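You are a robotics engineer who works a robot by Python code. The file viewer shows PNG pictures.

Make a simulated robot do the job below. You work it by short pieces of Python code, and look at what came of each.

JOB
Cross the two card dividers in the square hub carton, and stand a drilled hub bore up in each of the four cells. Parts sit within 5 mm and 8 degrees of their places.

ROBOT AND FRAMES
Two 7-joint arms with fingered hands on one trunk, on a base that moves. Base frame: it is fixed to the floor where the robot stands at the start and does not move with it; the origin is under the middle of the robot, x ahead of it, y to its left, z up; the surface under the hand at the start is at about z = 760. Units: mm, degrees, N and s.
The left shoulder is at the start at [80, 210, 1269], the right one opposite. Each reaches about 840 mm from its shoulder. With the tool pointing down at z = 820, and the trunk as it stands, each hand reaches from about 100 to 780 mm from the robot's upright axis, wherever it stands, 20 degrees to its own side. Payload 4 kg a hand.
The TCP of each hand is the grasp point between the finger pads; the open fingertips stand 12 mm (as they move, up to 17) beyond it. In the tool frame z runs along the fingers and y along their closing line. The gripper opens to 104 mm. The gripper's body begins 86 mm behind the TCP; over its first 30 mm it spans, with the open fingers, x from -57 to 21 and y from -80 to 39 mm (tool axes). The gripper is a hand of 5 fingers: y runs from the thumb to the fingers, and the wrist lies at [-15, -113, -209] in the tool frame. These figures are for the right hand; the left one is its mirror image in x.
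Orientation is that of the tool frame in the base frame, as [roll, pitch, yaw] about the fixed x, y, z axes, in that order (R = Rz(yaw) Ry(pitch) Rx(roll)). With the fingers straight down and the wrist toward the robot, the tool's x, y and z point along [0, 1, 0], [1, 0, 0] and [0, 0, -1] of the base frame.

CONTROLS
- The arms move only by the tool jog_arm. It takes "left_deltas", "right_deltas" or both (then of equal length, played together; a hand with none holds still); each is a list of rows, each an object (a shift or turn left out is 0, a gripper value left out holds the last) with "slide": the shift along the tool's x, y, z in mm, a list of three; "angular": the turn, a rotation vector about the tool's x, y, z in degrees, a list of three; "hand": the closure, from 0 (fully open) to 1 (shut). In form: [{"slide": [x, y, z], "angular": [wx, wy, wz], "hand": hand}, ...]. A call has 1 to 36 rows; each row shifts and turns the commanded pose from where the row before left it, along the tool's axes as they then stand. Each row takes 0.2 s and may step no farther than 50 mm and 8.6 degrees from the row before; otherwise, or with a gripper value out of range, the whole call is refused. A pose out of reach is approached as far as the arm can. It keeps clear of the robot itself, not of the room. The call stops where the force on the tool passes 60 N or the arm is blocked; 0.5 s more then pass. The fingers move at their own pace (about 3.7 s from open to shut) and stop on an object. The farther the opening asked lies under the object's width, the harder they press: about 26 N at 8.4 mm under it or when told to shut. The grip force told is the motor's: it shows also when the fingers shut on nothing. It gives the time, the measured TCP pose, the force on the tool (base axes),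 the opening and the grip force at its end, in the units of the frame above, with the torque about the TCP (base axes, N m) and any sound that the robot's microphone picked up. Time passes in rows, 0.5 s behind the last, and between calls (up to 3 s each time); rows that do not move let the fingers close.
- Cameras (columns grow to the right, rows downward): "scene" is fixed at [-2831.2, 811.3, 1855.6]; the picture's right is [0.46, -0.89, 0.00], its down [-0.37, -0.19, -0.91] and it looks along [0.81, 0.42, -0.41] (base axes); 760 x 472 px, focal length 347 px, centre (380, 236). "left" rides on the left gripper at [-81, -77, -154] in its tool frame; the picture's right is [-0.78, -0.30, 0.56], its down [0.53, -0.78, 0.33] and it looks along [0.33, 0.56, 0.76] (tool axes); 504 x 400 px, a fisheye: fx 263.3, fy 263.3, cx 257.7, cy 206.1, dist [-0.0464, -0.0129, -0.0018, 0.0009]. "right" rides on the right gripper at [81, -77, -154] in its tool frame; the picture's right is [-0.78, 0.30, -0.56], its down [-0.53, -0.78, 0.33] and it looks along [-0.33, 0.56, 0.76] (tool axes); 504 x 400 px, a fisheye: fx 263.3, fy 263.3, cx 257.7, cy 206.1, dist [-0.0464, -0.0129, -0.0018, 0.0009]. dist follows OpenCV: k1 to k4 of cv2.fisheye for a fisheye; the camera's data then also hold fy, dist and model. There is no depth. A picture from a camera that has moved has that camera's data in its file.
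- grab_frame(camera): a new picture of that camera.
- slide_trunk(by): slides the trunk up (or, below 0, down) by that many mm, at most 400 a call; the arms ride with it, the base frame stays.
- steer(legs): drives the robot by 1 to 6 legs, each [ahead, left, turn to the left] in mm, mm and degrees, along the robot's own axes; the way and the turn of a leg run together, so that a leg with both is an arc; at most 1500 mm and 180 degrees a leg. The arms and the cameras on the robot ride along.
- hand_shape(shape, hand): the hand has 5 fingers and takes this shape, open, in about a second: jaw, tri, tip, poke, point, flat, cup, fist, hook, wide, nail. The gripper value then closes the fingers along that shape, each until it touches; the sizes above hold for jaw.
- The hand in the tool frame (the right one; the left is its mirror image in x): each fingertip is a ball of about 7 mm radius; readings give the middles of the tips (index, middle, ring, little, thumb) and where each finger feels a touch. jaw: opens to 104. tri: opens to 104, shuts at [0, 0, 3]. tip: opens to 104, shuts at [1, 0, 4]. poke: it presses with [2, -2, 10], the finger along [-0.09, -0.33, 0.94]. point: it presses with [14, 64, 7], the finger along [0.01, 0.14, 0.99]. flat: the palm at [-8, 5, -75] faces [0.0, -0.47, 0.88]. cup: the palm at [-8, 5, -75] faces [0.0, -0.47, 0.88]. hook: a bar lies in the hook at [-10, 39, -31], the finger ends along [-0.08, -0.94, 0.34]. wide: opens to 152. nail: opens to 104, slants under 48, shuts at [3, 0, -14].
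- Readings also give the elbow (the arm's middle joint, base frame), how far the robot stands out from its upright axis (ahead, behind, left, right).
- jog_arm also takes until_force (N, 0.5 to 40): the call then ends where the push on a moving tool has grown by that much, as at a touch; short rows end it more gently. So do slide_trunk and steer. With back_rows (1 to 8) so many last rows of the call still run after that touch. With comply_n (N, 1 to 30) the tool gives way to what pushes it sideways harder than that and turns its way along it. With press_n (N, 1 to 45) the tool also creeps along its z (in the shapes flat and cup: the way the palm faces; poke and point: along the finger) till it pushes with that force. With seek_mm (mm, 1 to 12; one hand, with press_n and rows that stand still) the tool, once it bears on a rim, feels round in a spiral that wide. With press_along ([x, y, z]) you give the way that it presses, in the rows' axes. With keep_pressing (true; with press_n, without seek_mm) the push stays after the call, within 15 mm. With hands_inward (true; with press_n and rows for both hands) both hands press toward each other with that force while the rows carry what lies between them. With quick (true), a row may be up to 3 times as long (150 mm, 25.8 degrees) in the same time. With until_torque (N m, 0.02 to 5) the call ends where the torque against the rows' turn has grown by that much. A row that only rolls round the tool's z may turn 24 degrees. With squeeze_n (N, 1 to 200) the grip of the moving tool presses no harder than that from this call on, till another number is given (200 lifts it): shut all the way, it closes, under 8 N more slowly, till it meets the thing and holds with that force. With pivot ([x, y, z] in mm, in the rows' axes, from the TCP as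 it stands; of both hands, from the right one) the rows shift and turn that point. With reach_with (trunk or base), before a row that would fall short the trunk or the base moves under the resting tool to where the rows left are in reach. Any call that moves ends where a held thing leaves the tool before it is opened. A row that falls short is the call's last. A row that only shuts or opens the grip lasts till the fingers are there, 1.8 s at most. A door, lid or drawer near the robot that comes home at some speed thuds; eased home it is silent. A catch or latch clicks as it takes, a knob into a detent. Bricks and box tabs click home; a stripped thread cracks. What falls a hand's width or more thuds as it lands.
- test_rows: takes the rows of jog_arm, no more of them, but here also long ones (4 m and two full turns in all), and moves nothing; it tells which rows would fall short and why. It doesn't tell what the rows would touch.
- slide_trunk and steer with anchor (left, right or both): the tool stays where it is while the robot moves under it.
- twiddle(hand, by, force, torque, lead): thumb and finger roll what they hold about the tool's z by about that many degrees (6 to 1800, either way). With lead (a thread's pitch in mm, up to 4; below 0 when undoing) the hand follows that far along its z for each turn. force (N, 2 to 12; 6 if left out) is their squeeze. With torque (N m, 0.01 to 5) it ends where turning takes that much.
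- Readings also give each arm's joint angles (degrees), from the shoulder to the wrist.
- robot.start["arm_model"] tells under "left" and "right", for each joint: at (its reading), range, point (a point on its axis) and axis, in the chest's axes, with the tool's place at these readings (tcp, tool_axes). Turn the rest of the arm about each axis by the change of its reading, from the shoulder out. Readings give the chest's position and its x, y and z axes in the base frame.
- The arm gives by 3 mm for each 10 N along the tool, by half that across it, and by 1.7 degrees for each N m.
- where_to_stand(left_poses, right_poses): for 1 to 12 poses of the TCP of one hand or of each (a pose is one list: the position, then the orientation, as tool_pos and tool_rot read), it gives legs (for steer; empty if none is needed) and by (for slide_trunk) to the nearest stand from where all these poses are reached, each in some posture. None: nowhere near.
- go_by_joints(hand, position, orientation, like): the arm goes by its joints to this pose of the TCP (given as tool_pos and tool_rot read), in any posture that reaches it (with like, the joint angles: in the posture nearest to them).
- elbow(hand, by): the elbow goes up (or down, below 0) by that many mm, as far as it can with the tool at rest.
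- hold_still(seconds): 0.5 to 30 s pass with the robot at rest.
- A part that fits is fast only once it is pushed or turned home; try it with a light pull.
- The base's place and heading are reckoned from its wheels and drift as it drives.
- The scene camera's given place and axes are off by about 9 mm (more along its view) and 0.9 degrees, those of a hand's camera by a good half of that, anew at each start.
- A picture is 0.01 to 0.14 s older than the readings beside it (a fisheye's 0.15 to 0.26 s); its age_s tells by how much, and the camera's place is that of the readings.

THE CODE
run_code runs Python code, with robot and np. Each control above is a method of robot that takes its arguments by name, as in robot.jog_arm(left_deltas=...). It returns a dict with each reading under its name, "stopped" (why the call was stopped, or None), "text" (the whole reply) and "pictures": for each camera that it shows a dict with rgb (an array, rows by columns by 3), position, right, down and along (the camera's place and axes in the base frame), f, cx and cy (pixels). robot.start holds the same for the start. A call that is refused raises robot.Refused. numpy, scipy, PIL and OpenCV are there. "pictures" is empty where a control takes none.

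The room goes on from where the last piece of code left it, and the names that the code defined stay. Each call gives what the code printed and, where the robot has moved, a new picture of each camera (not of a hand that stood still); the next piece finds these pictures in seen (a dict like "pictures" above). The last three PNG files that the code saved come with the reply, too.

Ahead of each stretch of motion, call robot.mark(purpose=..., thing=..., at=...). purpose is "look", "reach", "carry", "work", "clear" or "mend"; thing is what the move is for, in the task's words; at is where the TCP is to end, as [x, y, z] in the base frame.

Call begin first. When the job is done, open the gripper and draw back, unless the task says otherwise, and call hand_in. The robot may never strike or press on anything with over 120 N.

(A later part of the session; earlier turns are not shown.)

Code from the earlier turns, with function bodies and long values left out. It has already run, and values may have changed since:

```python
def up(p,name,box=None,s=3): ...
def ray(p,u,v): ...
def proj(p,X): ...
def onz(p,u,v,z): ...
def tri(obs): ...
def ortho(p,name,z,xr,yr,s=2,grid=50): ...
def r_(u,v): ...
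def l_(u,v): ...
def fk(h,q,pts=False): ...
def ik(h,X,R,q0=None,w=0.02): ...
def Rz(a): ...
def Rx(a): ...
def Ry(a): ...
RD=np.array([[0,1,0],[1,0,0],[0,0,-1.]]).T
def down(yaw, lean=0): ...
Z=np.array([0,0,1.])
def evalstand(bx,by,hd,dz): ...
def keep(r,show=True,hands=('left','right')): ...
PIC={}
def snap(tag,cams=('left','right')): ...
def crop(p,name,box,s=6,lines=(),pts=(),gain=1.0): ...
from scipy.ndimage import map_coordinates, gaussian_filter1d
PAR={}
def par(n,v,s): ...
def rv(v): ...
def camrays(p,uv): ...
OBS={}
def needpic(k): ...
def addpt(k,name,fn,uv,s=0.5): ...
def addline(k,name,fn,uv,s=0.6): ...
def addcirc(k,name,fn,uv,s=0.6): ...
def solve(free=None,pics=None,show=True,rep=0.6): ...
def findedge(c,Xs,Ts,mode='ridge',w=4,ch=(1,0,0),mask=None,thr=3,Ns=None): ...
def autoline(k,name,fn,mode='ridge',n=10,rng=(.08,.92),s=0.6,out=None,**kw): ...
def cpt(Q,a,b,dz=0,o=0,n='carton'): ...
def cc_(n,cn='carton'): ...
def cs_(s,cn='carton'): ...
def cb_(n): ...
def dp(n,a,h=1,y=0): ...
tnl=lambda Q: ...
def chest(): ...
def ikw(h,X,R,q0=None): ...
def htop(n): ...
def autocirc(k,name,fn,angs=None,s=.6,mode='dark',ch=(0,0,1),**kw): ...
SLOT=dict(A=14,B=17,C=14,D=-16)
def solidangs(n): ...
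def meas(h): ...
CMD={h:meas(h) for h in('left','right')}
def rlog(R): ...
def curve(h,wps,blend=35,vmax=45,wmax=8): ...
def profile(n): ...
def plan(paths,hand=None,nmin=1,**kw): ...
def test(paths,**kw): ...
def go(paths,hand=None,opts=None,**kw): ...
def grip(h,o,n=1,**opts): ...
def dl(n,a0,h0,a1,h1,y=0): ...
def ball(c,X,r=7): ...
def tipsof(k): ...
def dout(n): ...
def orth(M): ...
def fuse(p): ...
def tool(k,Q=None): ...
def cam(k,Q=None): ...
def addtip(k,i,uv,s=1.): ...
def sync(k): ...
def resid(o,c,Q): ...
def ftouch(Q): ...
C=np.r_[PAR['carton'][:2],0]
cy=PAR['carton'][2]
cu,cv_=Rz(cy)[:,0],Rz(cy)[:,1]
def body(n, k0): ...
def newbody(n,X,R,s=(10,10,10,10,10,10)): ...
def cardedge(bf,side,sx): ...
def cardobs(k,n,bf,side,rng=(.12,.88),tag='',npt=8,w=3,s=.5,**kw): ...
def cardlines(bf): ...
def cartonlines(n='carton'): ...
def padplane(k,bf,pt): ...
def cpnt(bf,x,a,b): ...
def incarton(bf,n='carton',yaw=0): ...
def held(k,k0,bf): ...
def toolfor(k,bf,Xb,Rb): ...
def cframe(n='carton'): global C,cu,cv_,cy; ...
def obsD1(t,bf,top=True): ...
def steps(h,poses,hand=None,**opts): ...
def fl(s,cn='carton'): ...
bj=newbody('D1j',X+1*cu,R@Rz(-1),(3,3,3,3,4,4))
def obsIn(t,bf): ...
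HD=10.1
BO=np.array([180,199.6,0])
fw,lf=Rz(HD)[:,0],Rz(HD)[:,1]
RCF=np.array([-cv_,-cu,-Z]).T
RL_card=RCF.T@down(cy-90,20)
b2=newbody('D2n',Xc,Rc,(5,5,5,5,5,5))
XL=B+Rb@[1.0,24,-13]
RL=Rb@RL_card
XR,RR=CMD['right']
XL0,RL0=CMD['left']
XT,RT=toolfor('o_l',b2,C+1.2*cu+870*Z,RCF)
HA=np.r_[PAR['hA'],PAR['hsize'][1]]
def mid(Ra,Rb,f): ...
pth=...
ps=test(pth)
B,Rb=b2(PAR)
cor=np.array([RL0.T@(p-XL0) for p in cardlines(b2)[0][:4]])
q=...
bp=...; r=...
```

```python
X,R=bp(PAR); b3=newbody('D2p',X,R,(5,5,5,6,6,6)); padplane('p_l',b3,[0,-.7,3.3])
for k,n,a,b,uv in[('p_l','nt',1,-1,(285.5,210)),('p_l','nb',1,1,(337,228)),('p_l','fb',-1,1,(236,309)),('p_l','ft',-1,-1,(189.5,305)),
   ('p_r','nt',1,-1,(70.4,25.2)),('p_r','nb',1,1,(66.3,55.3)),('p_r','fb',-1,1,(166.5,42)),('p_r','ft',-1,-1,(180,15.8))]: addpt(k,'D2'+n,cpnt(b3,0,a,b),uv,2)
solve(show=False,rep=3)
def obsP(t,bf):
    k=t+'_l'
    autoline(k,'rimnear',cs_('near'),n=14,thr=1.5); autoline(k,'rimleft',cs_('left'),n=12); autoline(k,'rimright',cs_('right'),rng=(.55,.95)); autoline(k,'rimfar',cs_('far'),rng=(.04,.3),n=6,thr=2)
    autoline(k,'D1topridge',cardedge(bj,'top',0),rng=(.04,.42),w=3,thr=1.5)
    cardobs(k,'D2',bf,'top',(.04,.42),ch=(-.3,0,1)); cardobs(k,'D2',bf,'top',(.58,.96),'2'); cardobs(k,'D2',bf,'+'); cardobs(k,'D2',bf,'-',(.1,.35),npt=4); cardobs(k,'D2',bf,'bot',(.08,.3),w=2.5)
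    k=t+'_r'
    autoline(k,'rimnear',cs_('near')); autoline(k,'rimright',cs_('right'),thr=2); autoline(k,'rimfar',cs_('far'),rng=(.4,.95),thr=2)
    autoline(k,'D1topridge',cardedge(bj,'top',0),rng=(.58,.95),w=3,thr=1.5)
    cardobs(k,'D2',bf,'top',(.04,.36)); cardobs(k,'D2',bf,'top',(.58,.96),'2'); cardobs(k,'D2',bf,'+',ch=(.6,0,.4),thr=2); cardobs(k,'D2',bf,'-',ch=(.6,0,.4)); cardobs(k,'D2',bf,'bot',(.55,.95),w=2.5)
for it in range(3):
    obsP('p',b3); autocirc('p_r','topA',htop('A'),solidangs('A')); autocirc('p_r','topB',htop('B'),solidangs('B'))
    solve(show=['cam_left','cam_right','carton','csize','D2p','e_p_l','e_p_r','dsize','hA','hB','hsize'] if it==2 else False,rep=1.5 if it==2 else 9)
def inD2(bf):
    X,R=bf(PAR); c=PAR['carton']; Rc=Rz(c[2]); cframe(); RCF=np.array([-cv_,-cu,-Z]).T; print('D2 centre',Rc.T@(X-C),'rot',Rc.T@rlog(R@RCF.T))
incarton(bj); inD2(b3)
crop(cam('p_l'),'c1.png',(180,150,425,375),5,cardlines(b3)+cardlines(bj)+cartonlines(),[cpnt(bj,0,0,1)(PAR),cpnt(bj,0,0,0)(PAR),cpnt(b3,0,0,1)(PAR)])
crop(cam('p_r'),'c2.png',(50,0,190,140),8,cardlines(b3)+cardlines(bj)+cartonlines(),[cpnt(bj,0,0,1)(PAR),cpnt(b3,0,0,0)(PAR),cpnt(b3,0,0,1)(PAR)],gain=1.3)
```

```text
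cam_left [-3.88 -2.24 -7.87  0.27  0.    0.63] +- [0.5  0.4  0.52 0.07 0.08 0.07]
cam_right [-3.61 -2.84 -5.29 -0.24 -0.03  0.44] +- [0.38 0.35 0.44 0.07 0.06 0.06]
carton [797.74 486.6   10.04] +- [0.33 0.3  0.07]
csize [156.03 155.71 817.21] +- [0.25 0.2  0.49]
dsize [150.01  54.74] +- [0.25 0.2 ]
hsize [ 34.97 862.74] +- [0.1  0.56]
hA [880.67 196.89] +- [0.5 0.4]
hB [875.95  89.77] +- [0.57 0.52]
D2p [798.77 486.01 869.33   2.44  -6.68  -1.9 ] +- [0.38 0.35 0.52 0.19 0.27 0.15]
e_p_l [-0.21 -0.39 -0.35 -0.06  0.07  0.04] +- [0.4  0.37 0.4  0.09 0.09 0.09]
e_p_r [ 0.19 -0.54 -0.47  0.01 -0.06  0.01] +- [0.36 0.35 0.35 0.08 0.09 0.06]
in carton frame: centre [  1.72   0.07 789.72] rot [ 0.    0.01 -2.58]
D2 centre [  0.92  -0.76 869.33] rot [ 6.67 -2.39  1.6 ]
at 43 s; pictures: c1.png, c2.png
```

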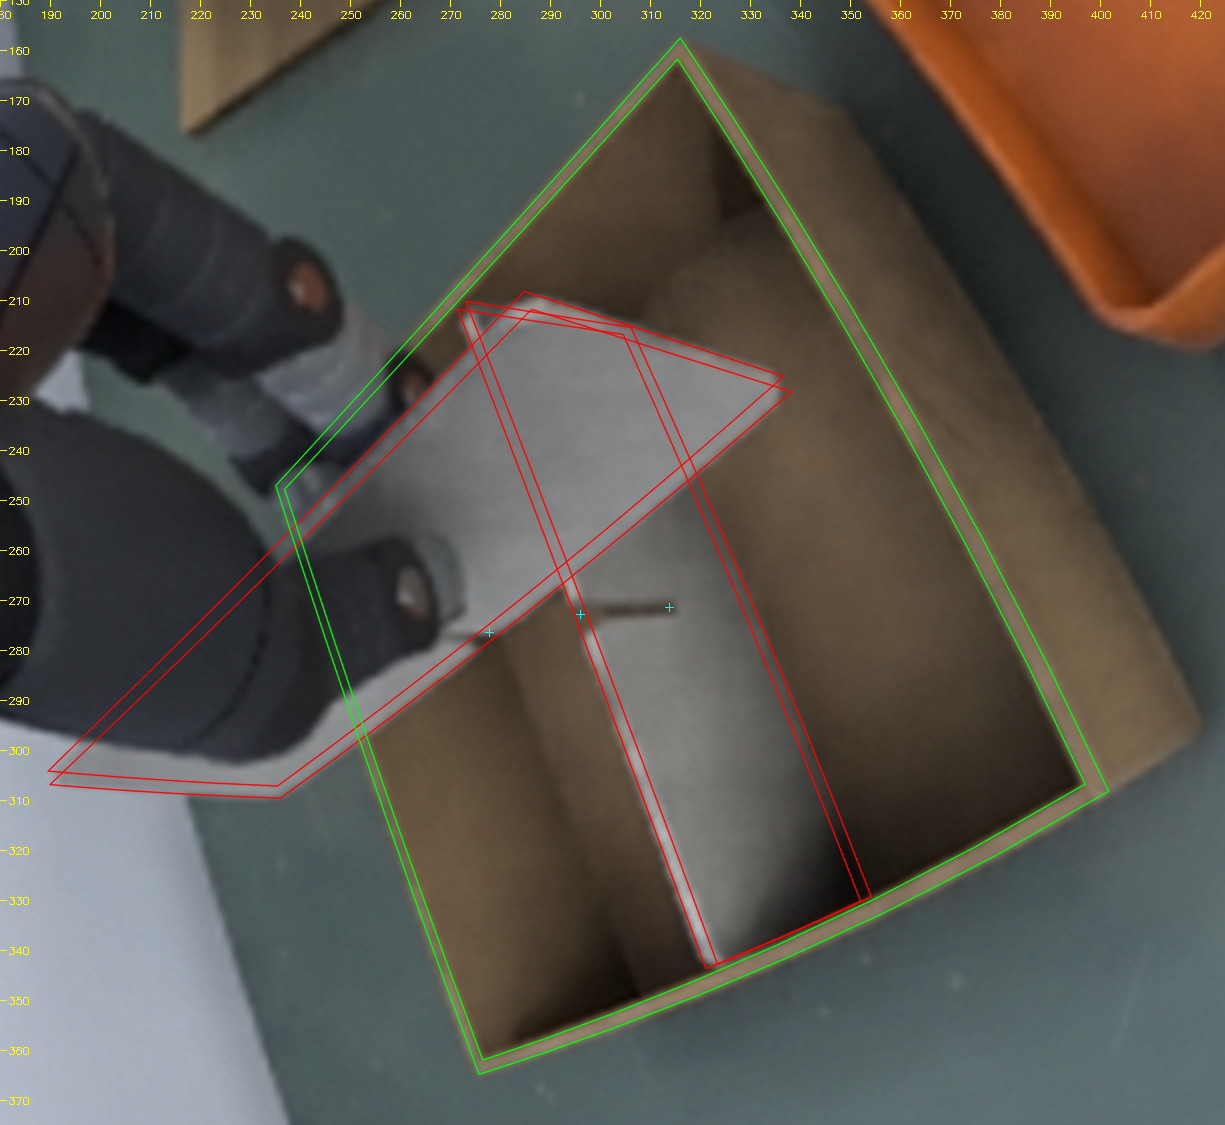

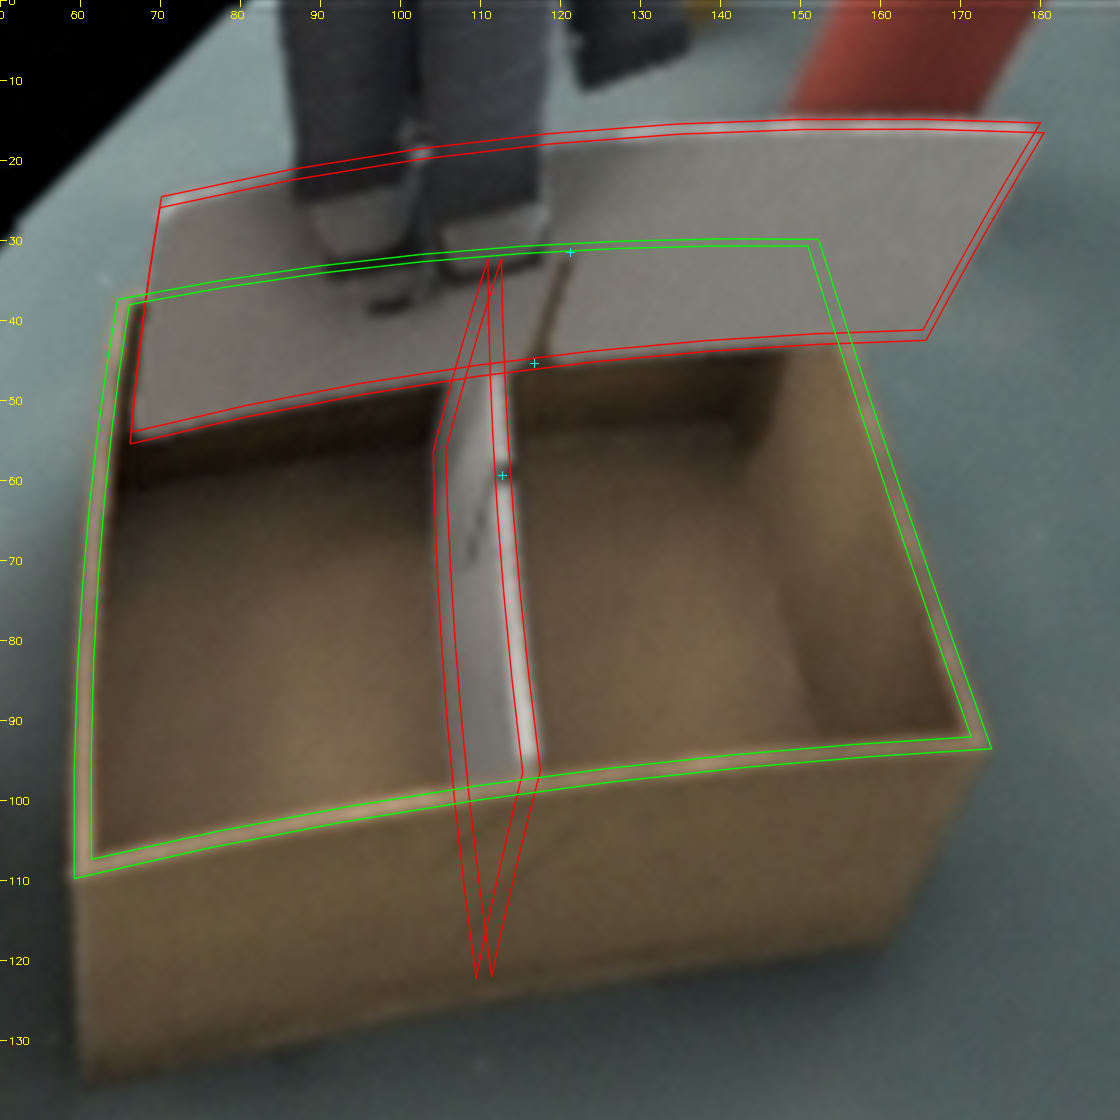

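```python
cframe(); RCF=np.array([-cv_,-cu,-Z]).T; sync('p_l')
r=go({'left':[toolfor('p_l',b3,C+1.0*cu+848.5*Z,RCF)]},nmin=5); snap('q')
X,R=held('q_l','p_l',b3)(PAR); b4=newbody('D2q',X,R,(1,1,1,1,1,1)); padplane('q_l',b4,[0,-.7,3.3])
for it in range(3):
    obsP('q',b4); solve(['D2q','e_q_l','e_q_r'],['q_l','q_r'],show=it==2,rep=1)
inD2(b4); inD2(held('q_l','p_l',b3)); B,Rb=b4(PAR); print([Rb.T@(t-B) for t in tipsof('q_l')])
crop(cam('q_l'),'c1.png',(180,150,425,375),5,[],[cpnt(bj,0,0,1)(PAR),cpnt(bj,0,0,0)(PAR),cpnt(b4,0,0,1)(PAR)])
crop(cam('q_r'),'c2.png',(50,0,190,140),7,gain=1.3)
```

```text
t 44.6 stopped None
  left [775.2, 483.5, 861.1] [172.8, -17.3, 10.8] F [0.1, 0.2, 0.0] M [-0.03, 0.04, -0.01] open 0.1 13.5 q [17.8, 56.1, -15.6, 50.3, 58.9, -91.6, -95.1]
   left_touch [[-9.8, 0.8, 3.6], [9.1, 0.8, 2.2], None, None, [-0.3, -2.0, 2.7]]
   left joints allow a turn about the tool's z of [60.0, -260.0]
  off left [ 0.95  0.78 -0.65] [-0.01 -0.06  0.46]
D2q [799.2  487.68 848.39   0.02  -0.16   0.22] +- [0.21 0.19 0.24 0.18 0.25 0.13]
D2 centre [  1.63   0.82 848.39] rot [0.14 0.01 0.21]
D2 centre [  1.72   0.81 848.5 ] rot [ 0.17 -0.12  0.22]
[array([ 6.77, 32.28, -8.05]), array([  5.74,  15.05, -12.9 ]), array([-12.55,  20.08, -81.92]), array([-15.46,  10.21, -91.18]), array([ -6.6 ,  24.21, -10.85])]
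at 45 s; pictures: scene, left, c1.png, c2.png
```

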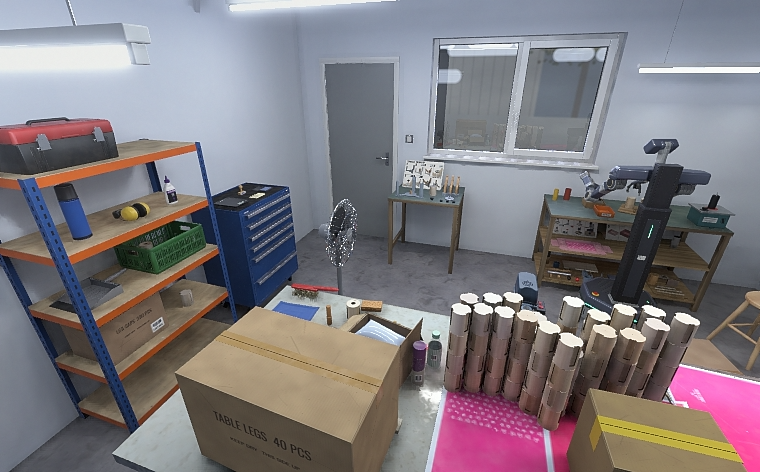

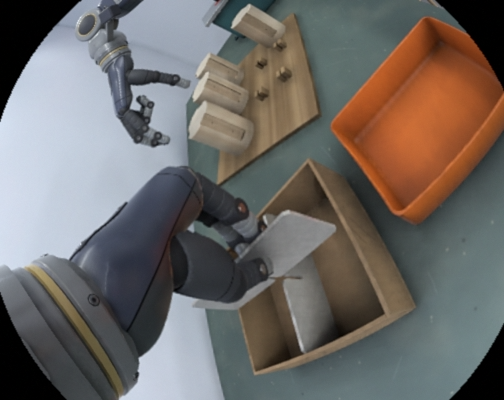

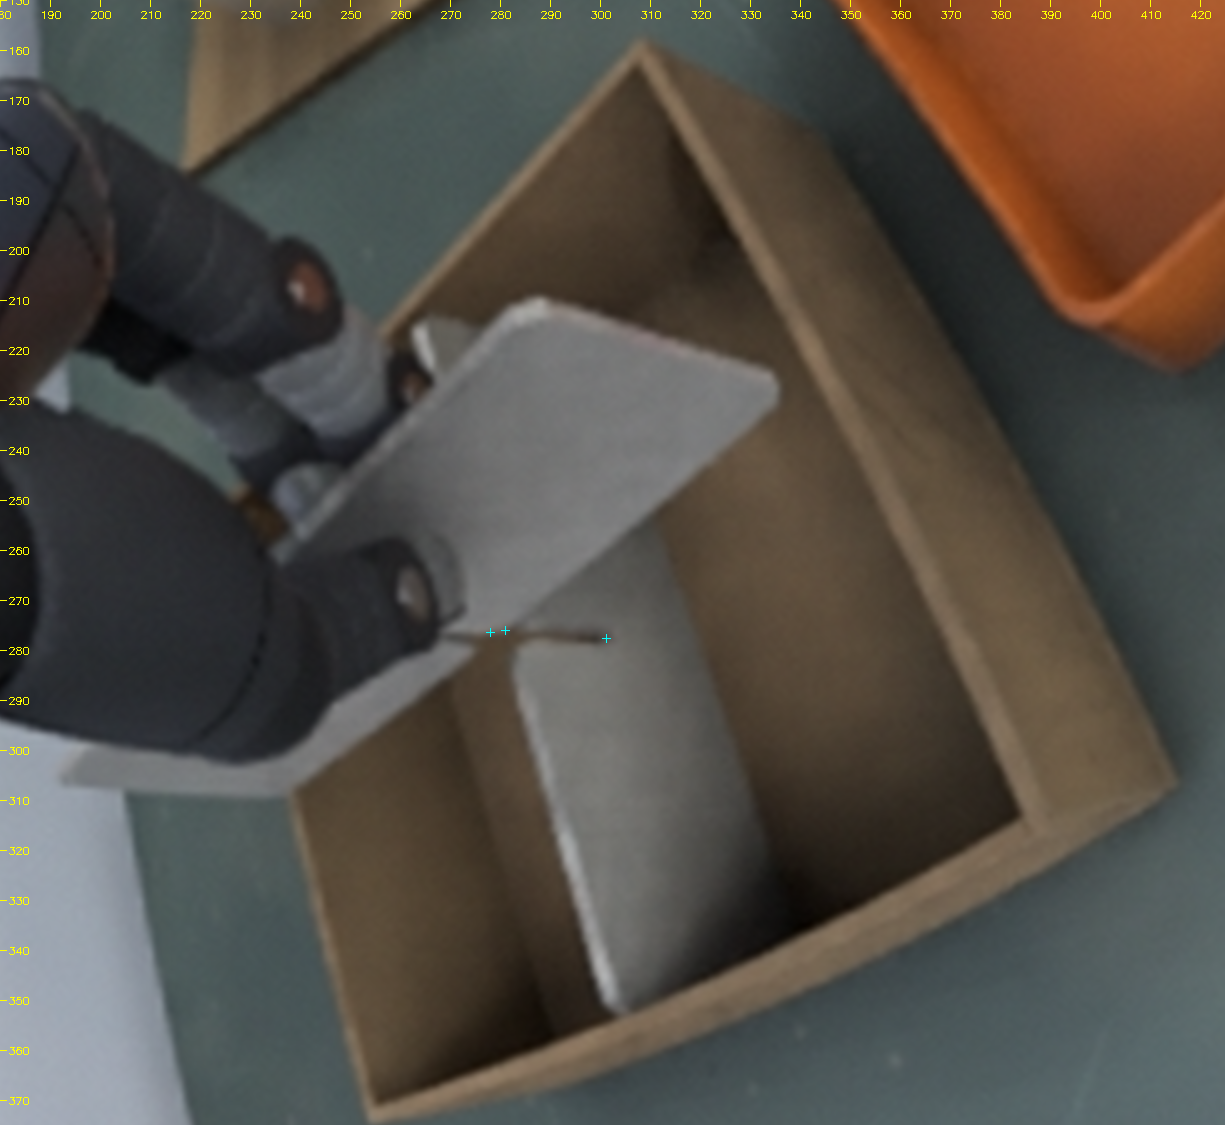

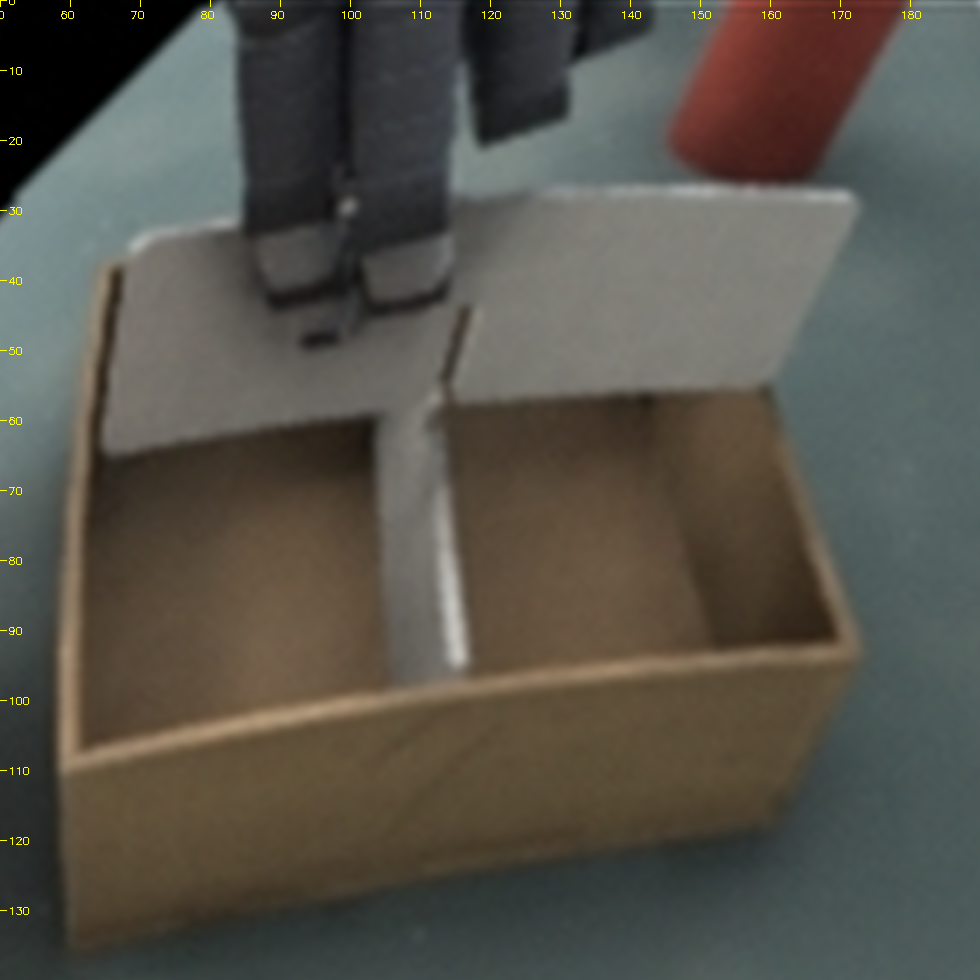

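```python
sync('q_l')
r=steps('left',[toolfor('q_l',b4,C+1.0*cu+0.1*cv_+z*Z,RCF) for z in[847.5,845.5,843,840,836,832,828,824]],until_force=3); snap('r')
X,R=held('r_l','q_l',b4)(PAR); b5=newbody('D2r',X,R,(1,1,1,1,1,1)); padplane('r_l',b5,[0,-.7,3.3])
for it in range(3):
    obsP('r',b5); solve(['D2r','e_r_l','e_r_r'],['r_l','r_r'],show=it==2,rep=.7)
inD2(b5); inD2(held('r_l','q_l',b4))
crop(cam('r_l'),'c1.png',(180,150,425,395),4,cardlines(bj))
crop(cam('r_r'),'c2.png',(50,0,190,140),7,gain=1.3)
```

```text
t 46.6 stopped None
  left [773.9, 481.9, 835.4] [172.7, -17.2, 10.1] F [0.1, -0.2, 0.3] M [-0.01, -0.02, 0.03] open 0.1 14.4 q [17.7, 54.4, -15.7, 48.6, 58.6, -89.8, -98.1]
   left_touch [[-8.1, 1.5, 3.5], [8.5, 1.4, 3.3], None, None, [0.1, -2.0, 2.7]]
   left joints allow a turn about the tool's z of [60.0, -260.0]
  off [-0.4  -0.91 -1.9 ] [-0.17  0.15 -0.28]
D2r [797.89 486.71 825.4    0.08  -0.19   0.07] +- [0.23 0.19 0.24 0.2  0.27 0.14]
  res ('r_l', 'D2+') 1.16
  res ('r_r', 'D2+') 1.82
D2 centre [  0.17   0.08 825.4 ] rot [ 0.07  0.1  -0.3 ]
D2 centre [  0.07   0.02 825.24] rot [-0.04  0.11 -0.25]
at 47 s; pictures: scene, left, c1.png, c2.png
```

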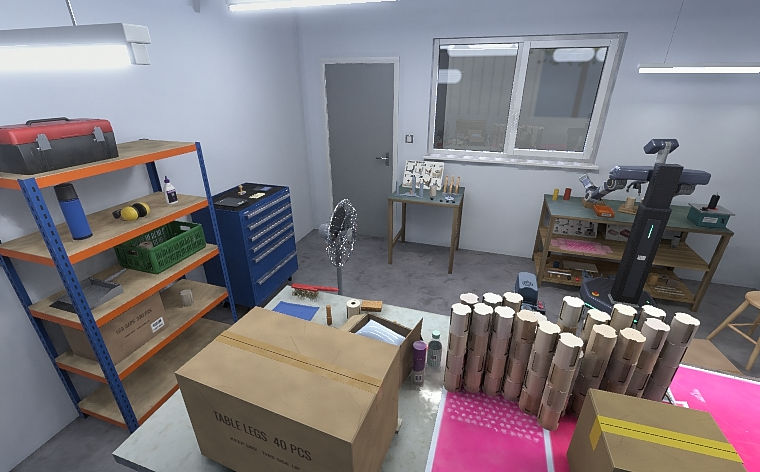

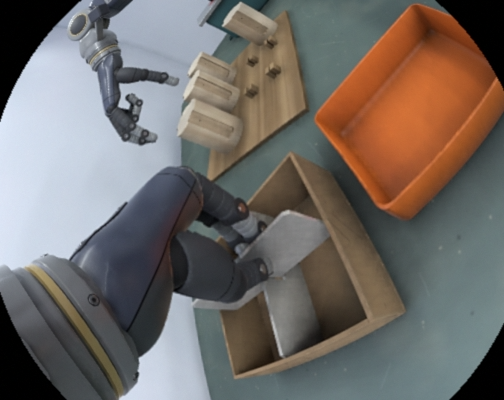

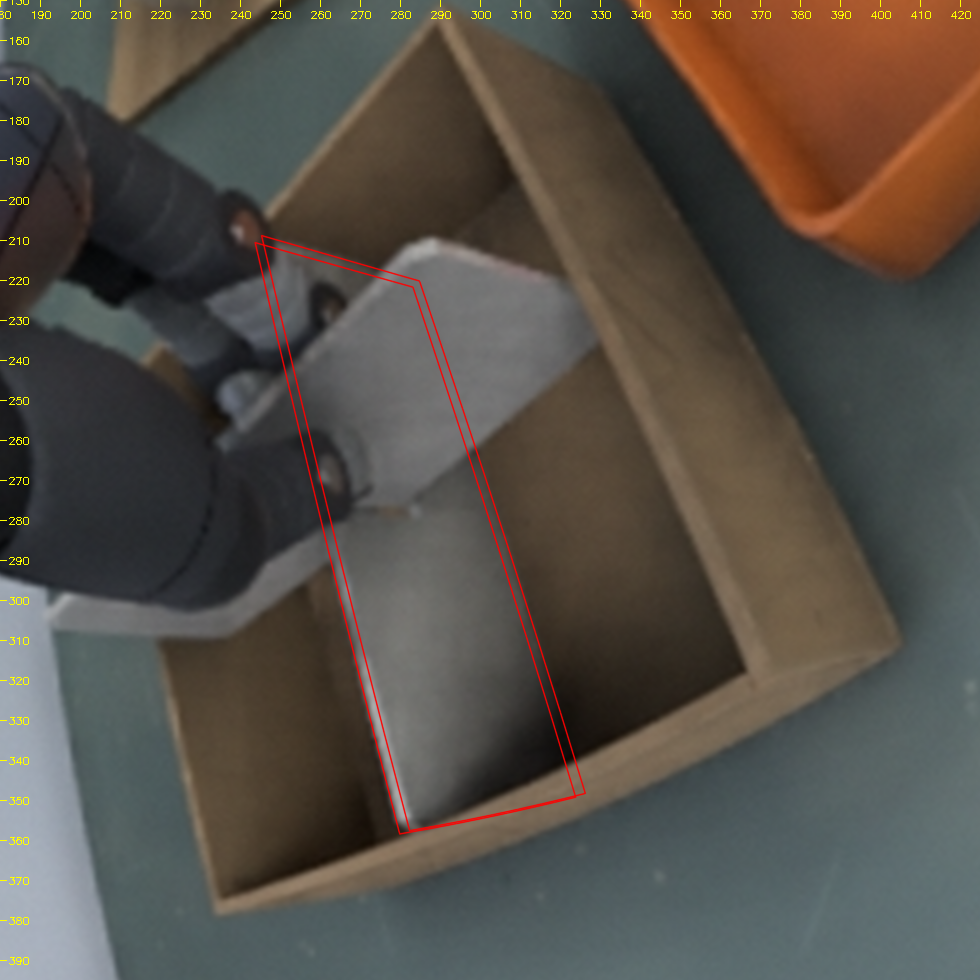

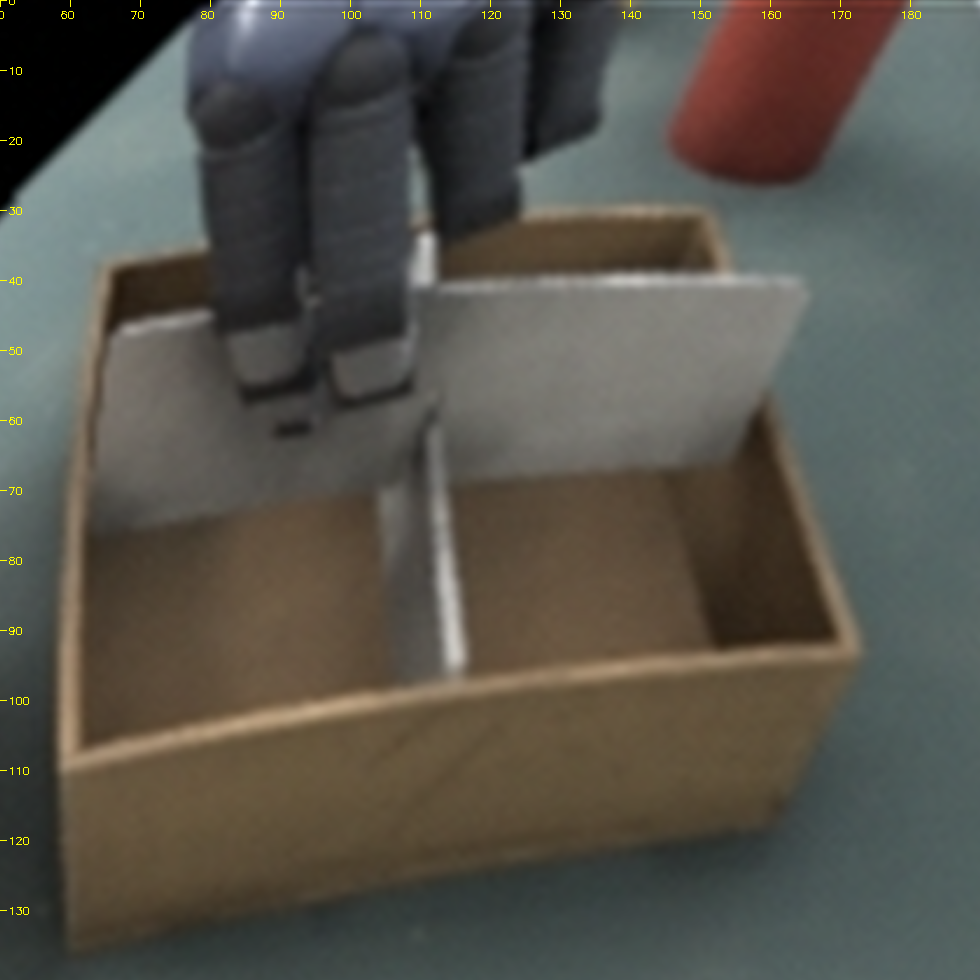

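```python
for key in [('r_l','D2+'),('r_r','D2+')]: OBS.pop(key,None)
sync('r_l')
r=steps('left',[toolfor('r_l',b5,C+u*cu+0.1*cv_+z*Z,RCF) for u,z in[(1.3,823),(1.5,820.5),(1.5,818.5),(1.5,816.5),(1.5,814.5),(1.5,812),(1.5,808),(1.4,804),(1.2,800),(.9,796.5),(.6,794),(.4,792.3),(.3,791),(.3,790),(.3,789),(.3,788)]],until_force=4); snap('s')
crop(cam('s_l'),'c1.png',(150,120,425,395),4,cardlines(bj))
crop(cam('s_r'),'c2.png',(50,0,190,140),7,gain=1.3)
inD2(held('s_l','r_l',b5))
```

```text
t 50.4 stopped stopped in row 16 (left hand): the force on the tool changed by as much as was asked; the commanded pose now lies on the row's line, as far along as the tool got
  left [774.0, 480.8, 801.4] [172.8, -17.2, 10.7] F [-0.8, -0.7, 0.0] M [0.02, 0.03, 0.0] open 0.9 14.1 q [17.3, 52.4, -15.6, 45.2, 58.1, -86.2, -101.7]
   left_touch [[-8.8, 1.4, 3.2], [9.5, 0.6, 2.8], None, None, [0.1, -2.9, 2.7]]
   left joints allow a turn about the tool's z of [50.0, -250.0]
   stopped in row 16 (left hand) the force on the tool changed by as much as was asked; the commanded pose now lies on the row's line, as far along as the tool got
  off [ 0.48 -1.81  0.25] [0.04 0.17 0.3 ]
D2 centre [  0.53  -0.52 789.04] rot [0.09 0.23 0.28]
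at 50 s; pictures: scene, left, c1.png, c2.png
```

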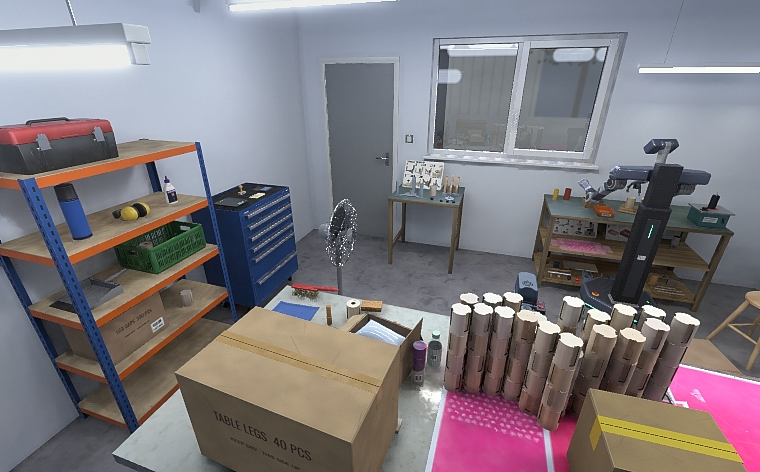

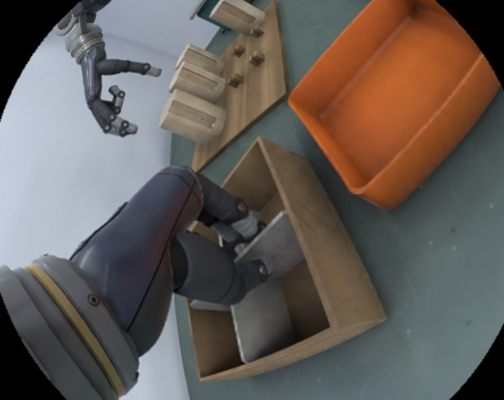

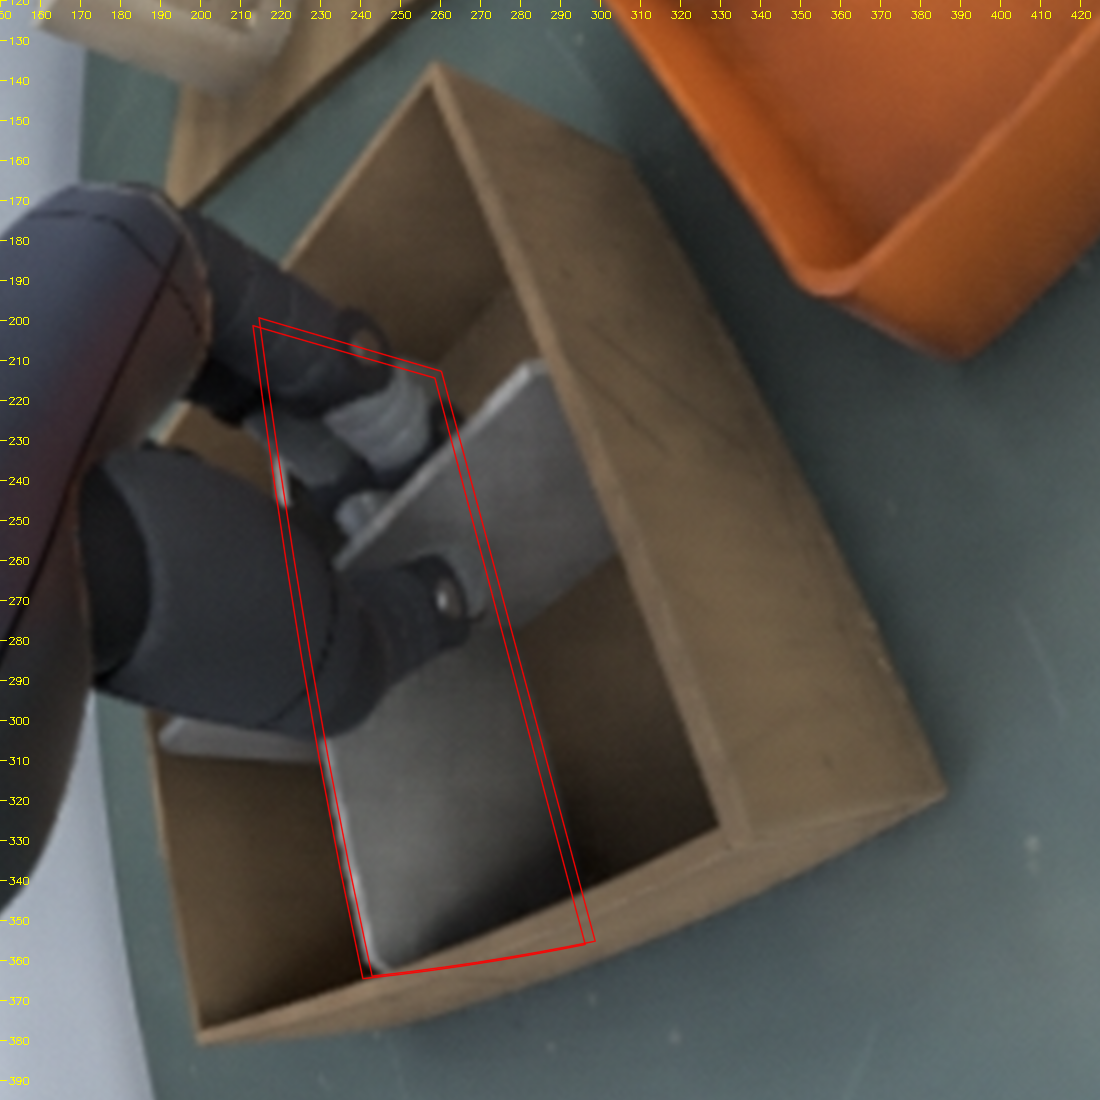

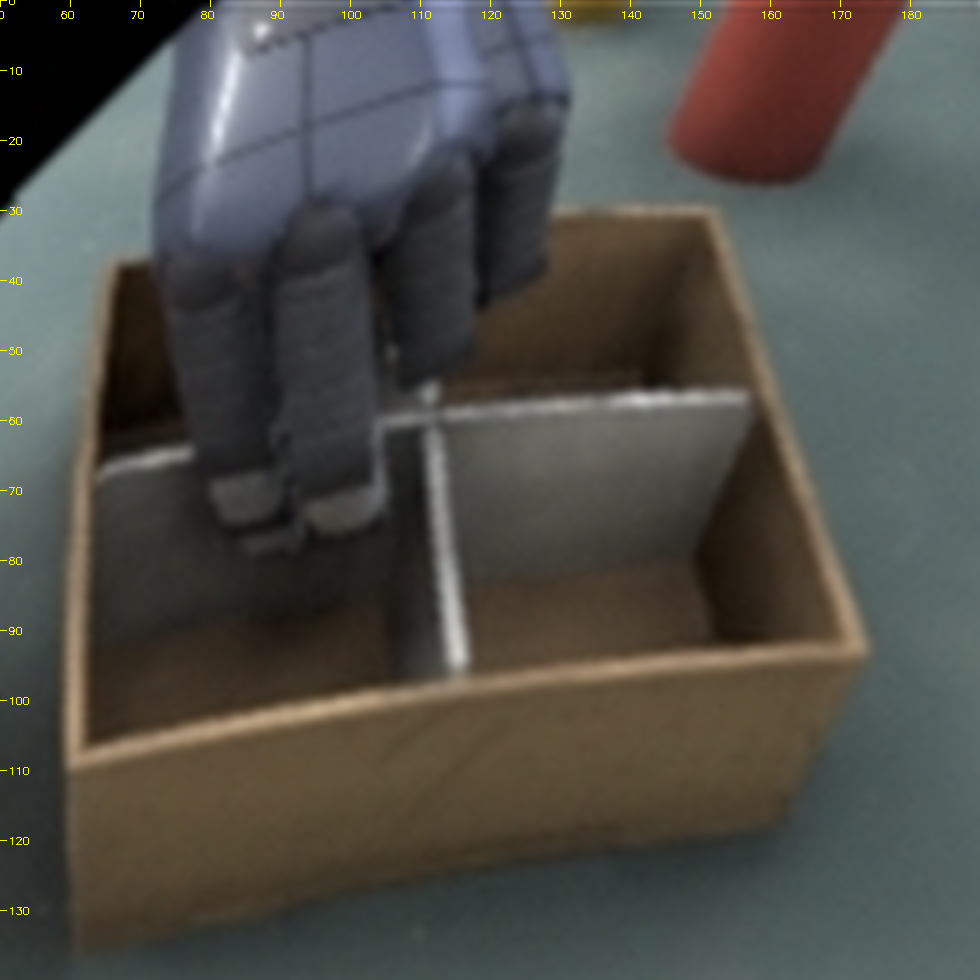

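```python
def newcross(n,v): par(n,v,[1.5,1.5,2,2,.4,.4])   # D1 u, D2 v, D1 yaw, D2 yaw, heights over the rim
def xl(n,which,cn='carton'):
    def f(Q):
        x=Q[n]; c=Q[cn]; O=np.array([c[0],c[1],Q['csize'][2]+x[3+which]])+Rz(c[2])@[x[0],x[1],0]
        d=Rz(c[2]+x[2])[:,1] if which==1 else Rz(c[2]+x[3])[:,0]
        return O+75*d,O-75*d
    return f
def crosslines(n,cn='carton'): return [list(xl(n,w,cn)(PAR)) for w in(1,2)]
newcross('Xs',[1,-.4,-2.4,0,0,0])
for it in range(3):
    k='s_r'
    autoline(k,'rimnear',cs_('near')); autoline(k,'rimright',cs_('right'),thr=2); autoline(k,'rimfar',cs_('far'),thr=2); autoline(k,'rimleft',cs_('left'),rng=(.78,.96),n=5)
    autoline(k,'x1',xl('Xs',1),rng=(.58,.95),w=3,thr=1.5); autoline(k,'x2',xl('Xs',2),rng=(.04,.44),w=3,thr=1.5); autoline(k,'x2b',xl('Xs',2),rng=(.88,.97),w=3,thr=1.5,n=4)
    k='s_l'
    autoline(k,'rimnear',cs_('near'),n=14,thr=1.5); autoline(k,'rimleft',cs_('left'),n=12,thr=1.5); autoline(k,'rimright',cs_('right'),rng=(.6,.95)); autoline(k,'rimfar',cs_('far'),rng=(.04,.4),n=6,thr=2)
    autoline(k,'x1',xl('Xs',1),rng=(.04,.3),w=3,thr=1.5); autoline(k,'x2',xl('Xs',2),rng=(.68,.96),w=3,thr=1.5)
    solve(['Xs','e_s_l','e_s_r'],['s_l','s_r'],show=it==2,rep=.7)
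```

```text
Xs [-0.51  0.19 -1.69  0.56 -0.14 -0.15] +- [0.38 0.31 0.37 0.36 0.36 0.25]
  res ('s_l', 'rimleft') 0.71
at 50 s; pictures: none, as the robot has not moved
```

```python
def slotangle(k,n):
    c=cam(k); a=np.radians(np.arange(0,360,1.)); X=np.r_[PAR['h'+n],PAR['hsize'][1]]+33*np.c_[np.cos(a),np.sin(a),0*a]; uv=proj(c,X)
    v=map_coordinates(np.asarray(c['rgb'])[...,2].astype(float),[uv[:,1],uv[:,0]],order=1); hi=np.percentile(v,70); m=(v<hi*.8)*1.
    return np.degrees(np.angle((m*np.exp(3j*a)).sum()))/3,m.sum()/3
for k,n in(('p_r','A'),('l_r','A'),('p_r','B'),('d_r','B'),('d_r','C'),('c_r','C'),('a_r','D'),('start_r','D')): print(k,n,slotangle(k,n))
def hoR(h,roll): 
    s=1 if h=='right' else -1
    return Rz(HD)@Rx(90*s)@Rz(roll*s)@RD
HO=BO+560*fw+1020*Z
for roll in(45,65,90):
    for h,s in(('right',1),('left',-1)):
        q,e=ikw(h,HO-29*s*lf,hoR(h,roll),[0,25,10,90,80,-70,-20]); o,A=chest(); print(roll,h,q.round(),round(e,1),fk(h,q,True)[2][3]+[0,0,o[2]],fk(h,q,True)[2][5]+[0,0,o[2]])
for a,b in((1,1),(1,-1)):
    for z in(840,950): print(ikw('left',C+39*a*cu+39*b*cv_+z*Z,down(cy-45)))
```

```text
p_r A (np.float64(12.173046042931519), np.float64(36.0))
l_r A (np.float64(12.006074671887099), np.float64(36.333333333333336))
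p_r B (np.float64(14.68104858414186), np.float64(41.666666666666664))
d_r B (np.float64(17.840442472514834), np.float64(36.666666666666664))
d_r C (np.float64(15.354291490729459), np.float64(35.666666666666664))
c_r C (np.float64(15.332994327439138), np.float64(35.0))
a_r D (np.float64(-15.34211907537098), np.float64(35.666666666666664))
start_r D (np.float64(-15.825648442243242), np.float64(37.333333333333336))
45 right [ -8.  28.  18.  72. 105. -70. -38.] 0.0 [ 199.9  -187.68  865.4 ] [ 488.64 -240.11  930.81]
45 left [ -8.  28.  18.  72. 105. -70. -39.] 0.0 [200.44 185.53 865.92] [489.56 236.37 931.  ]
65 right [ -9.  35.  23.  59. 110. -83. -62.] 0.0 [ 230.99 -179.74  882.48] [ 523.97 -240.17  912.6 ]
65 left [ -9.  35.  23.  59. 110. -83. -62.] 0.0 [231.53 177.42 883.11] [524.9  236.32 912.79]
90 right [  -6.   46.   25.   41.  109. -101.  -88.] 0.0 [ 278.61 -181.5   917.77] [ 573.33 -240.26  908.48]
90 left [  -6.   46.   25.   41.  109. -101.  -89.] 0.0 [279.23 179.03 918.64] [574.26 236.22 908.69]
(array([ 14.05,  65.16, -15.86,  32.66,  43.56, -73.39, -53.3 ]), np.float64(0.007730228343033769))
(array([ 14.34,  74.65, -15.41,  36.25,  43.36, -84.4 , -46.39]), np.float64(0.007782696596376833))
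(array([  6.68,  63.09, -16.28,  36.73,  39.9 , -71.13, -44.46]), np.float64(0.009756814328188458))
(array([  6.97,  72.88, -15.97,  40.08,  39.98, -82.52, -38.16]), np.float64(0.009381658171902315))
at 50 s; pictures: none, as the robot has not moved
```

```python
SLOT.update(A=12,B=16.5,C=15.3,D=-15.5)
sync('s_l'); X,R=CMD['left']
robot.mark(purpose='clear',thing='second card divider',at=(X+70*Z).tolist())
r=steps('left',[(X+dz*Z,R) for dz in(0,0,0,0,0,3,15,40,70)],hand={2:24},squeeze_n=3); snap('t')
crop(cam('t_r'),'c2.png',(50,0,190,140),6,crosslines('Xs'),gain=1.3)
def hubgrasp(n): return np.r_[PAR['h'+n],PAR['hsize'][1]-18],down(SLOT[n]+36)
CMD['right']=tool('p_r'); G,RG=hubgrasp('A')
robot.mark(purpose='reach',thing='first drilled hub',at=G.tolist())
r=go({'right':[(G,RG)]},{'right':[(.5,84)]},nmin=5)
if not r['stopped'] and 'right_touch' not in r: r=grip('right',0,squeeze_n=200)
snap('u',['right'])
```

```text
t 53.4 stopped None
  left [772.6, 481.8, 874.0] [172.8, -17.2, 10.8] F [-0.4, 0.2, 0.2] M [0.0, -0.02, 0.02] open 24.4 0.1 q [17.7, 56.6, -14.7, 51.9, 58.4, -93.3, -93.5]
   left joints allow a turn about the tool's z of [80.0, -260.0]
  off [-0.27 -0.68  1.85] [ 0.02 -0.04  0.14]
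t 54.8 stopped None
  right [880.6, 197.9, 844.4] [-179.9, -0.4, 138.2] F [0.4, 0.0, 0.7] M [0.0, 0.0, 0.01] open 83.8 0.0 q [-2.6, 57.6, 6.4, 47.1, 18.3, -75.8, -40.1]
   right joints allow a turn about the tool's z of [110.0, -30.0]
  off right [-0.07  1.01 -0.34] [0.19 0.36 0.2 ]
t 56.3 stopped None
  right [880.6, 197.7, 844.5] [179.9, -0.3, 138.2] F [-0.1, -0.3, 0.4] M [-0.05, 0.04, 0.0] open 59.2 25.8 q [-2.6, 57.6, 6.4, 47.1, 18.3, -75.8, -40.1]
   left_mean force [0.03, 0.12, -0.02]
   right_mean force [-0.09, -0.06, -0.15]
   right_touch [[7.8, 34.9, 3.9], [-8.6, 34.8, 4.8], None, None, [-0.2, -34.4, 3.0]]
   right joints allow a turn about the tool's z of [110.0, -30.0]
  tips [[9.2, 39.3, 4.0], [-9.5, 39.2, 3.7], [-24.4, -8.1, -59.5], [-34.4, -7.8, -66.4], [0.1, -38.6, 2.3]]
at 56 s; pictures: scene, right, left, c2.png
```

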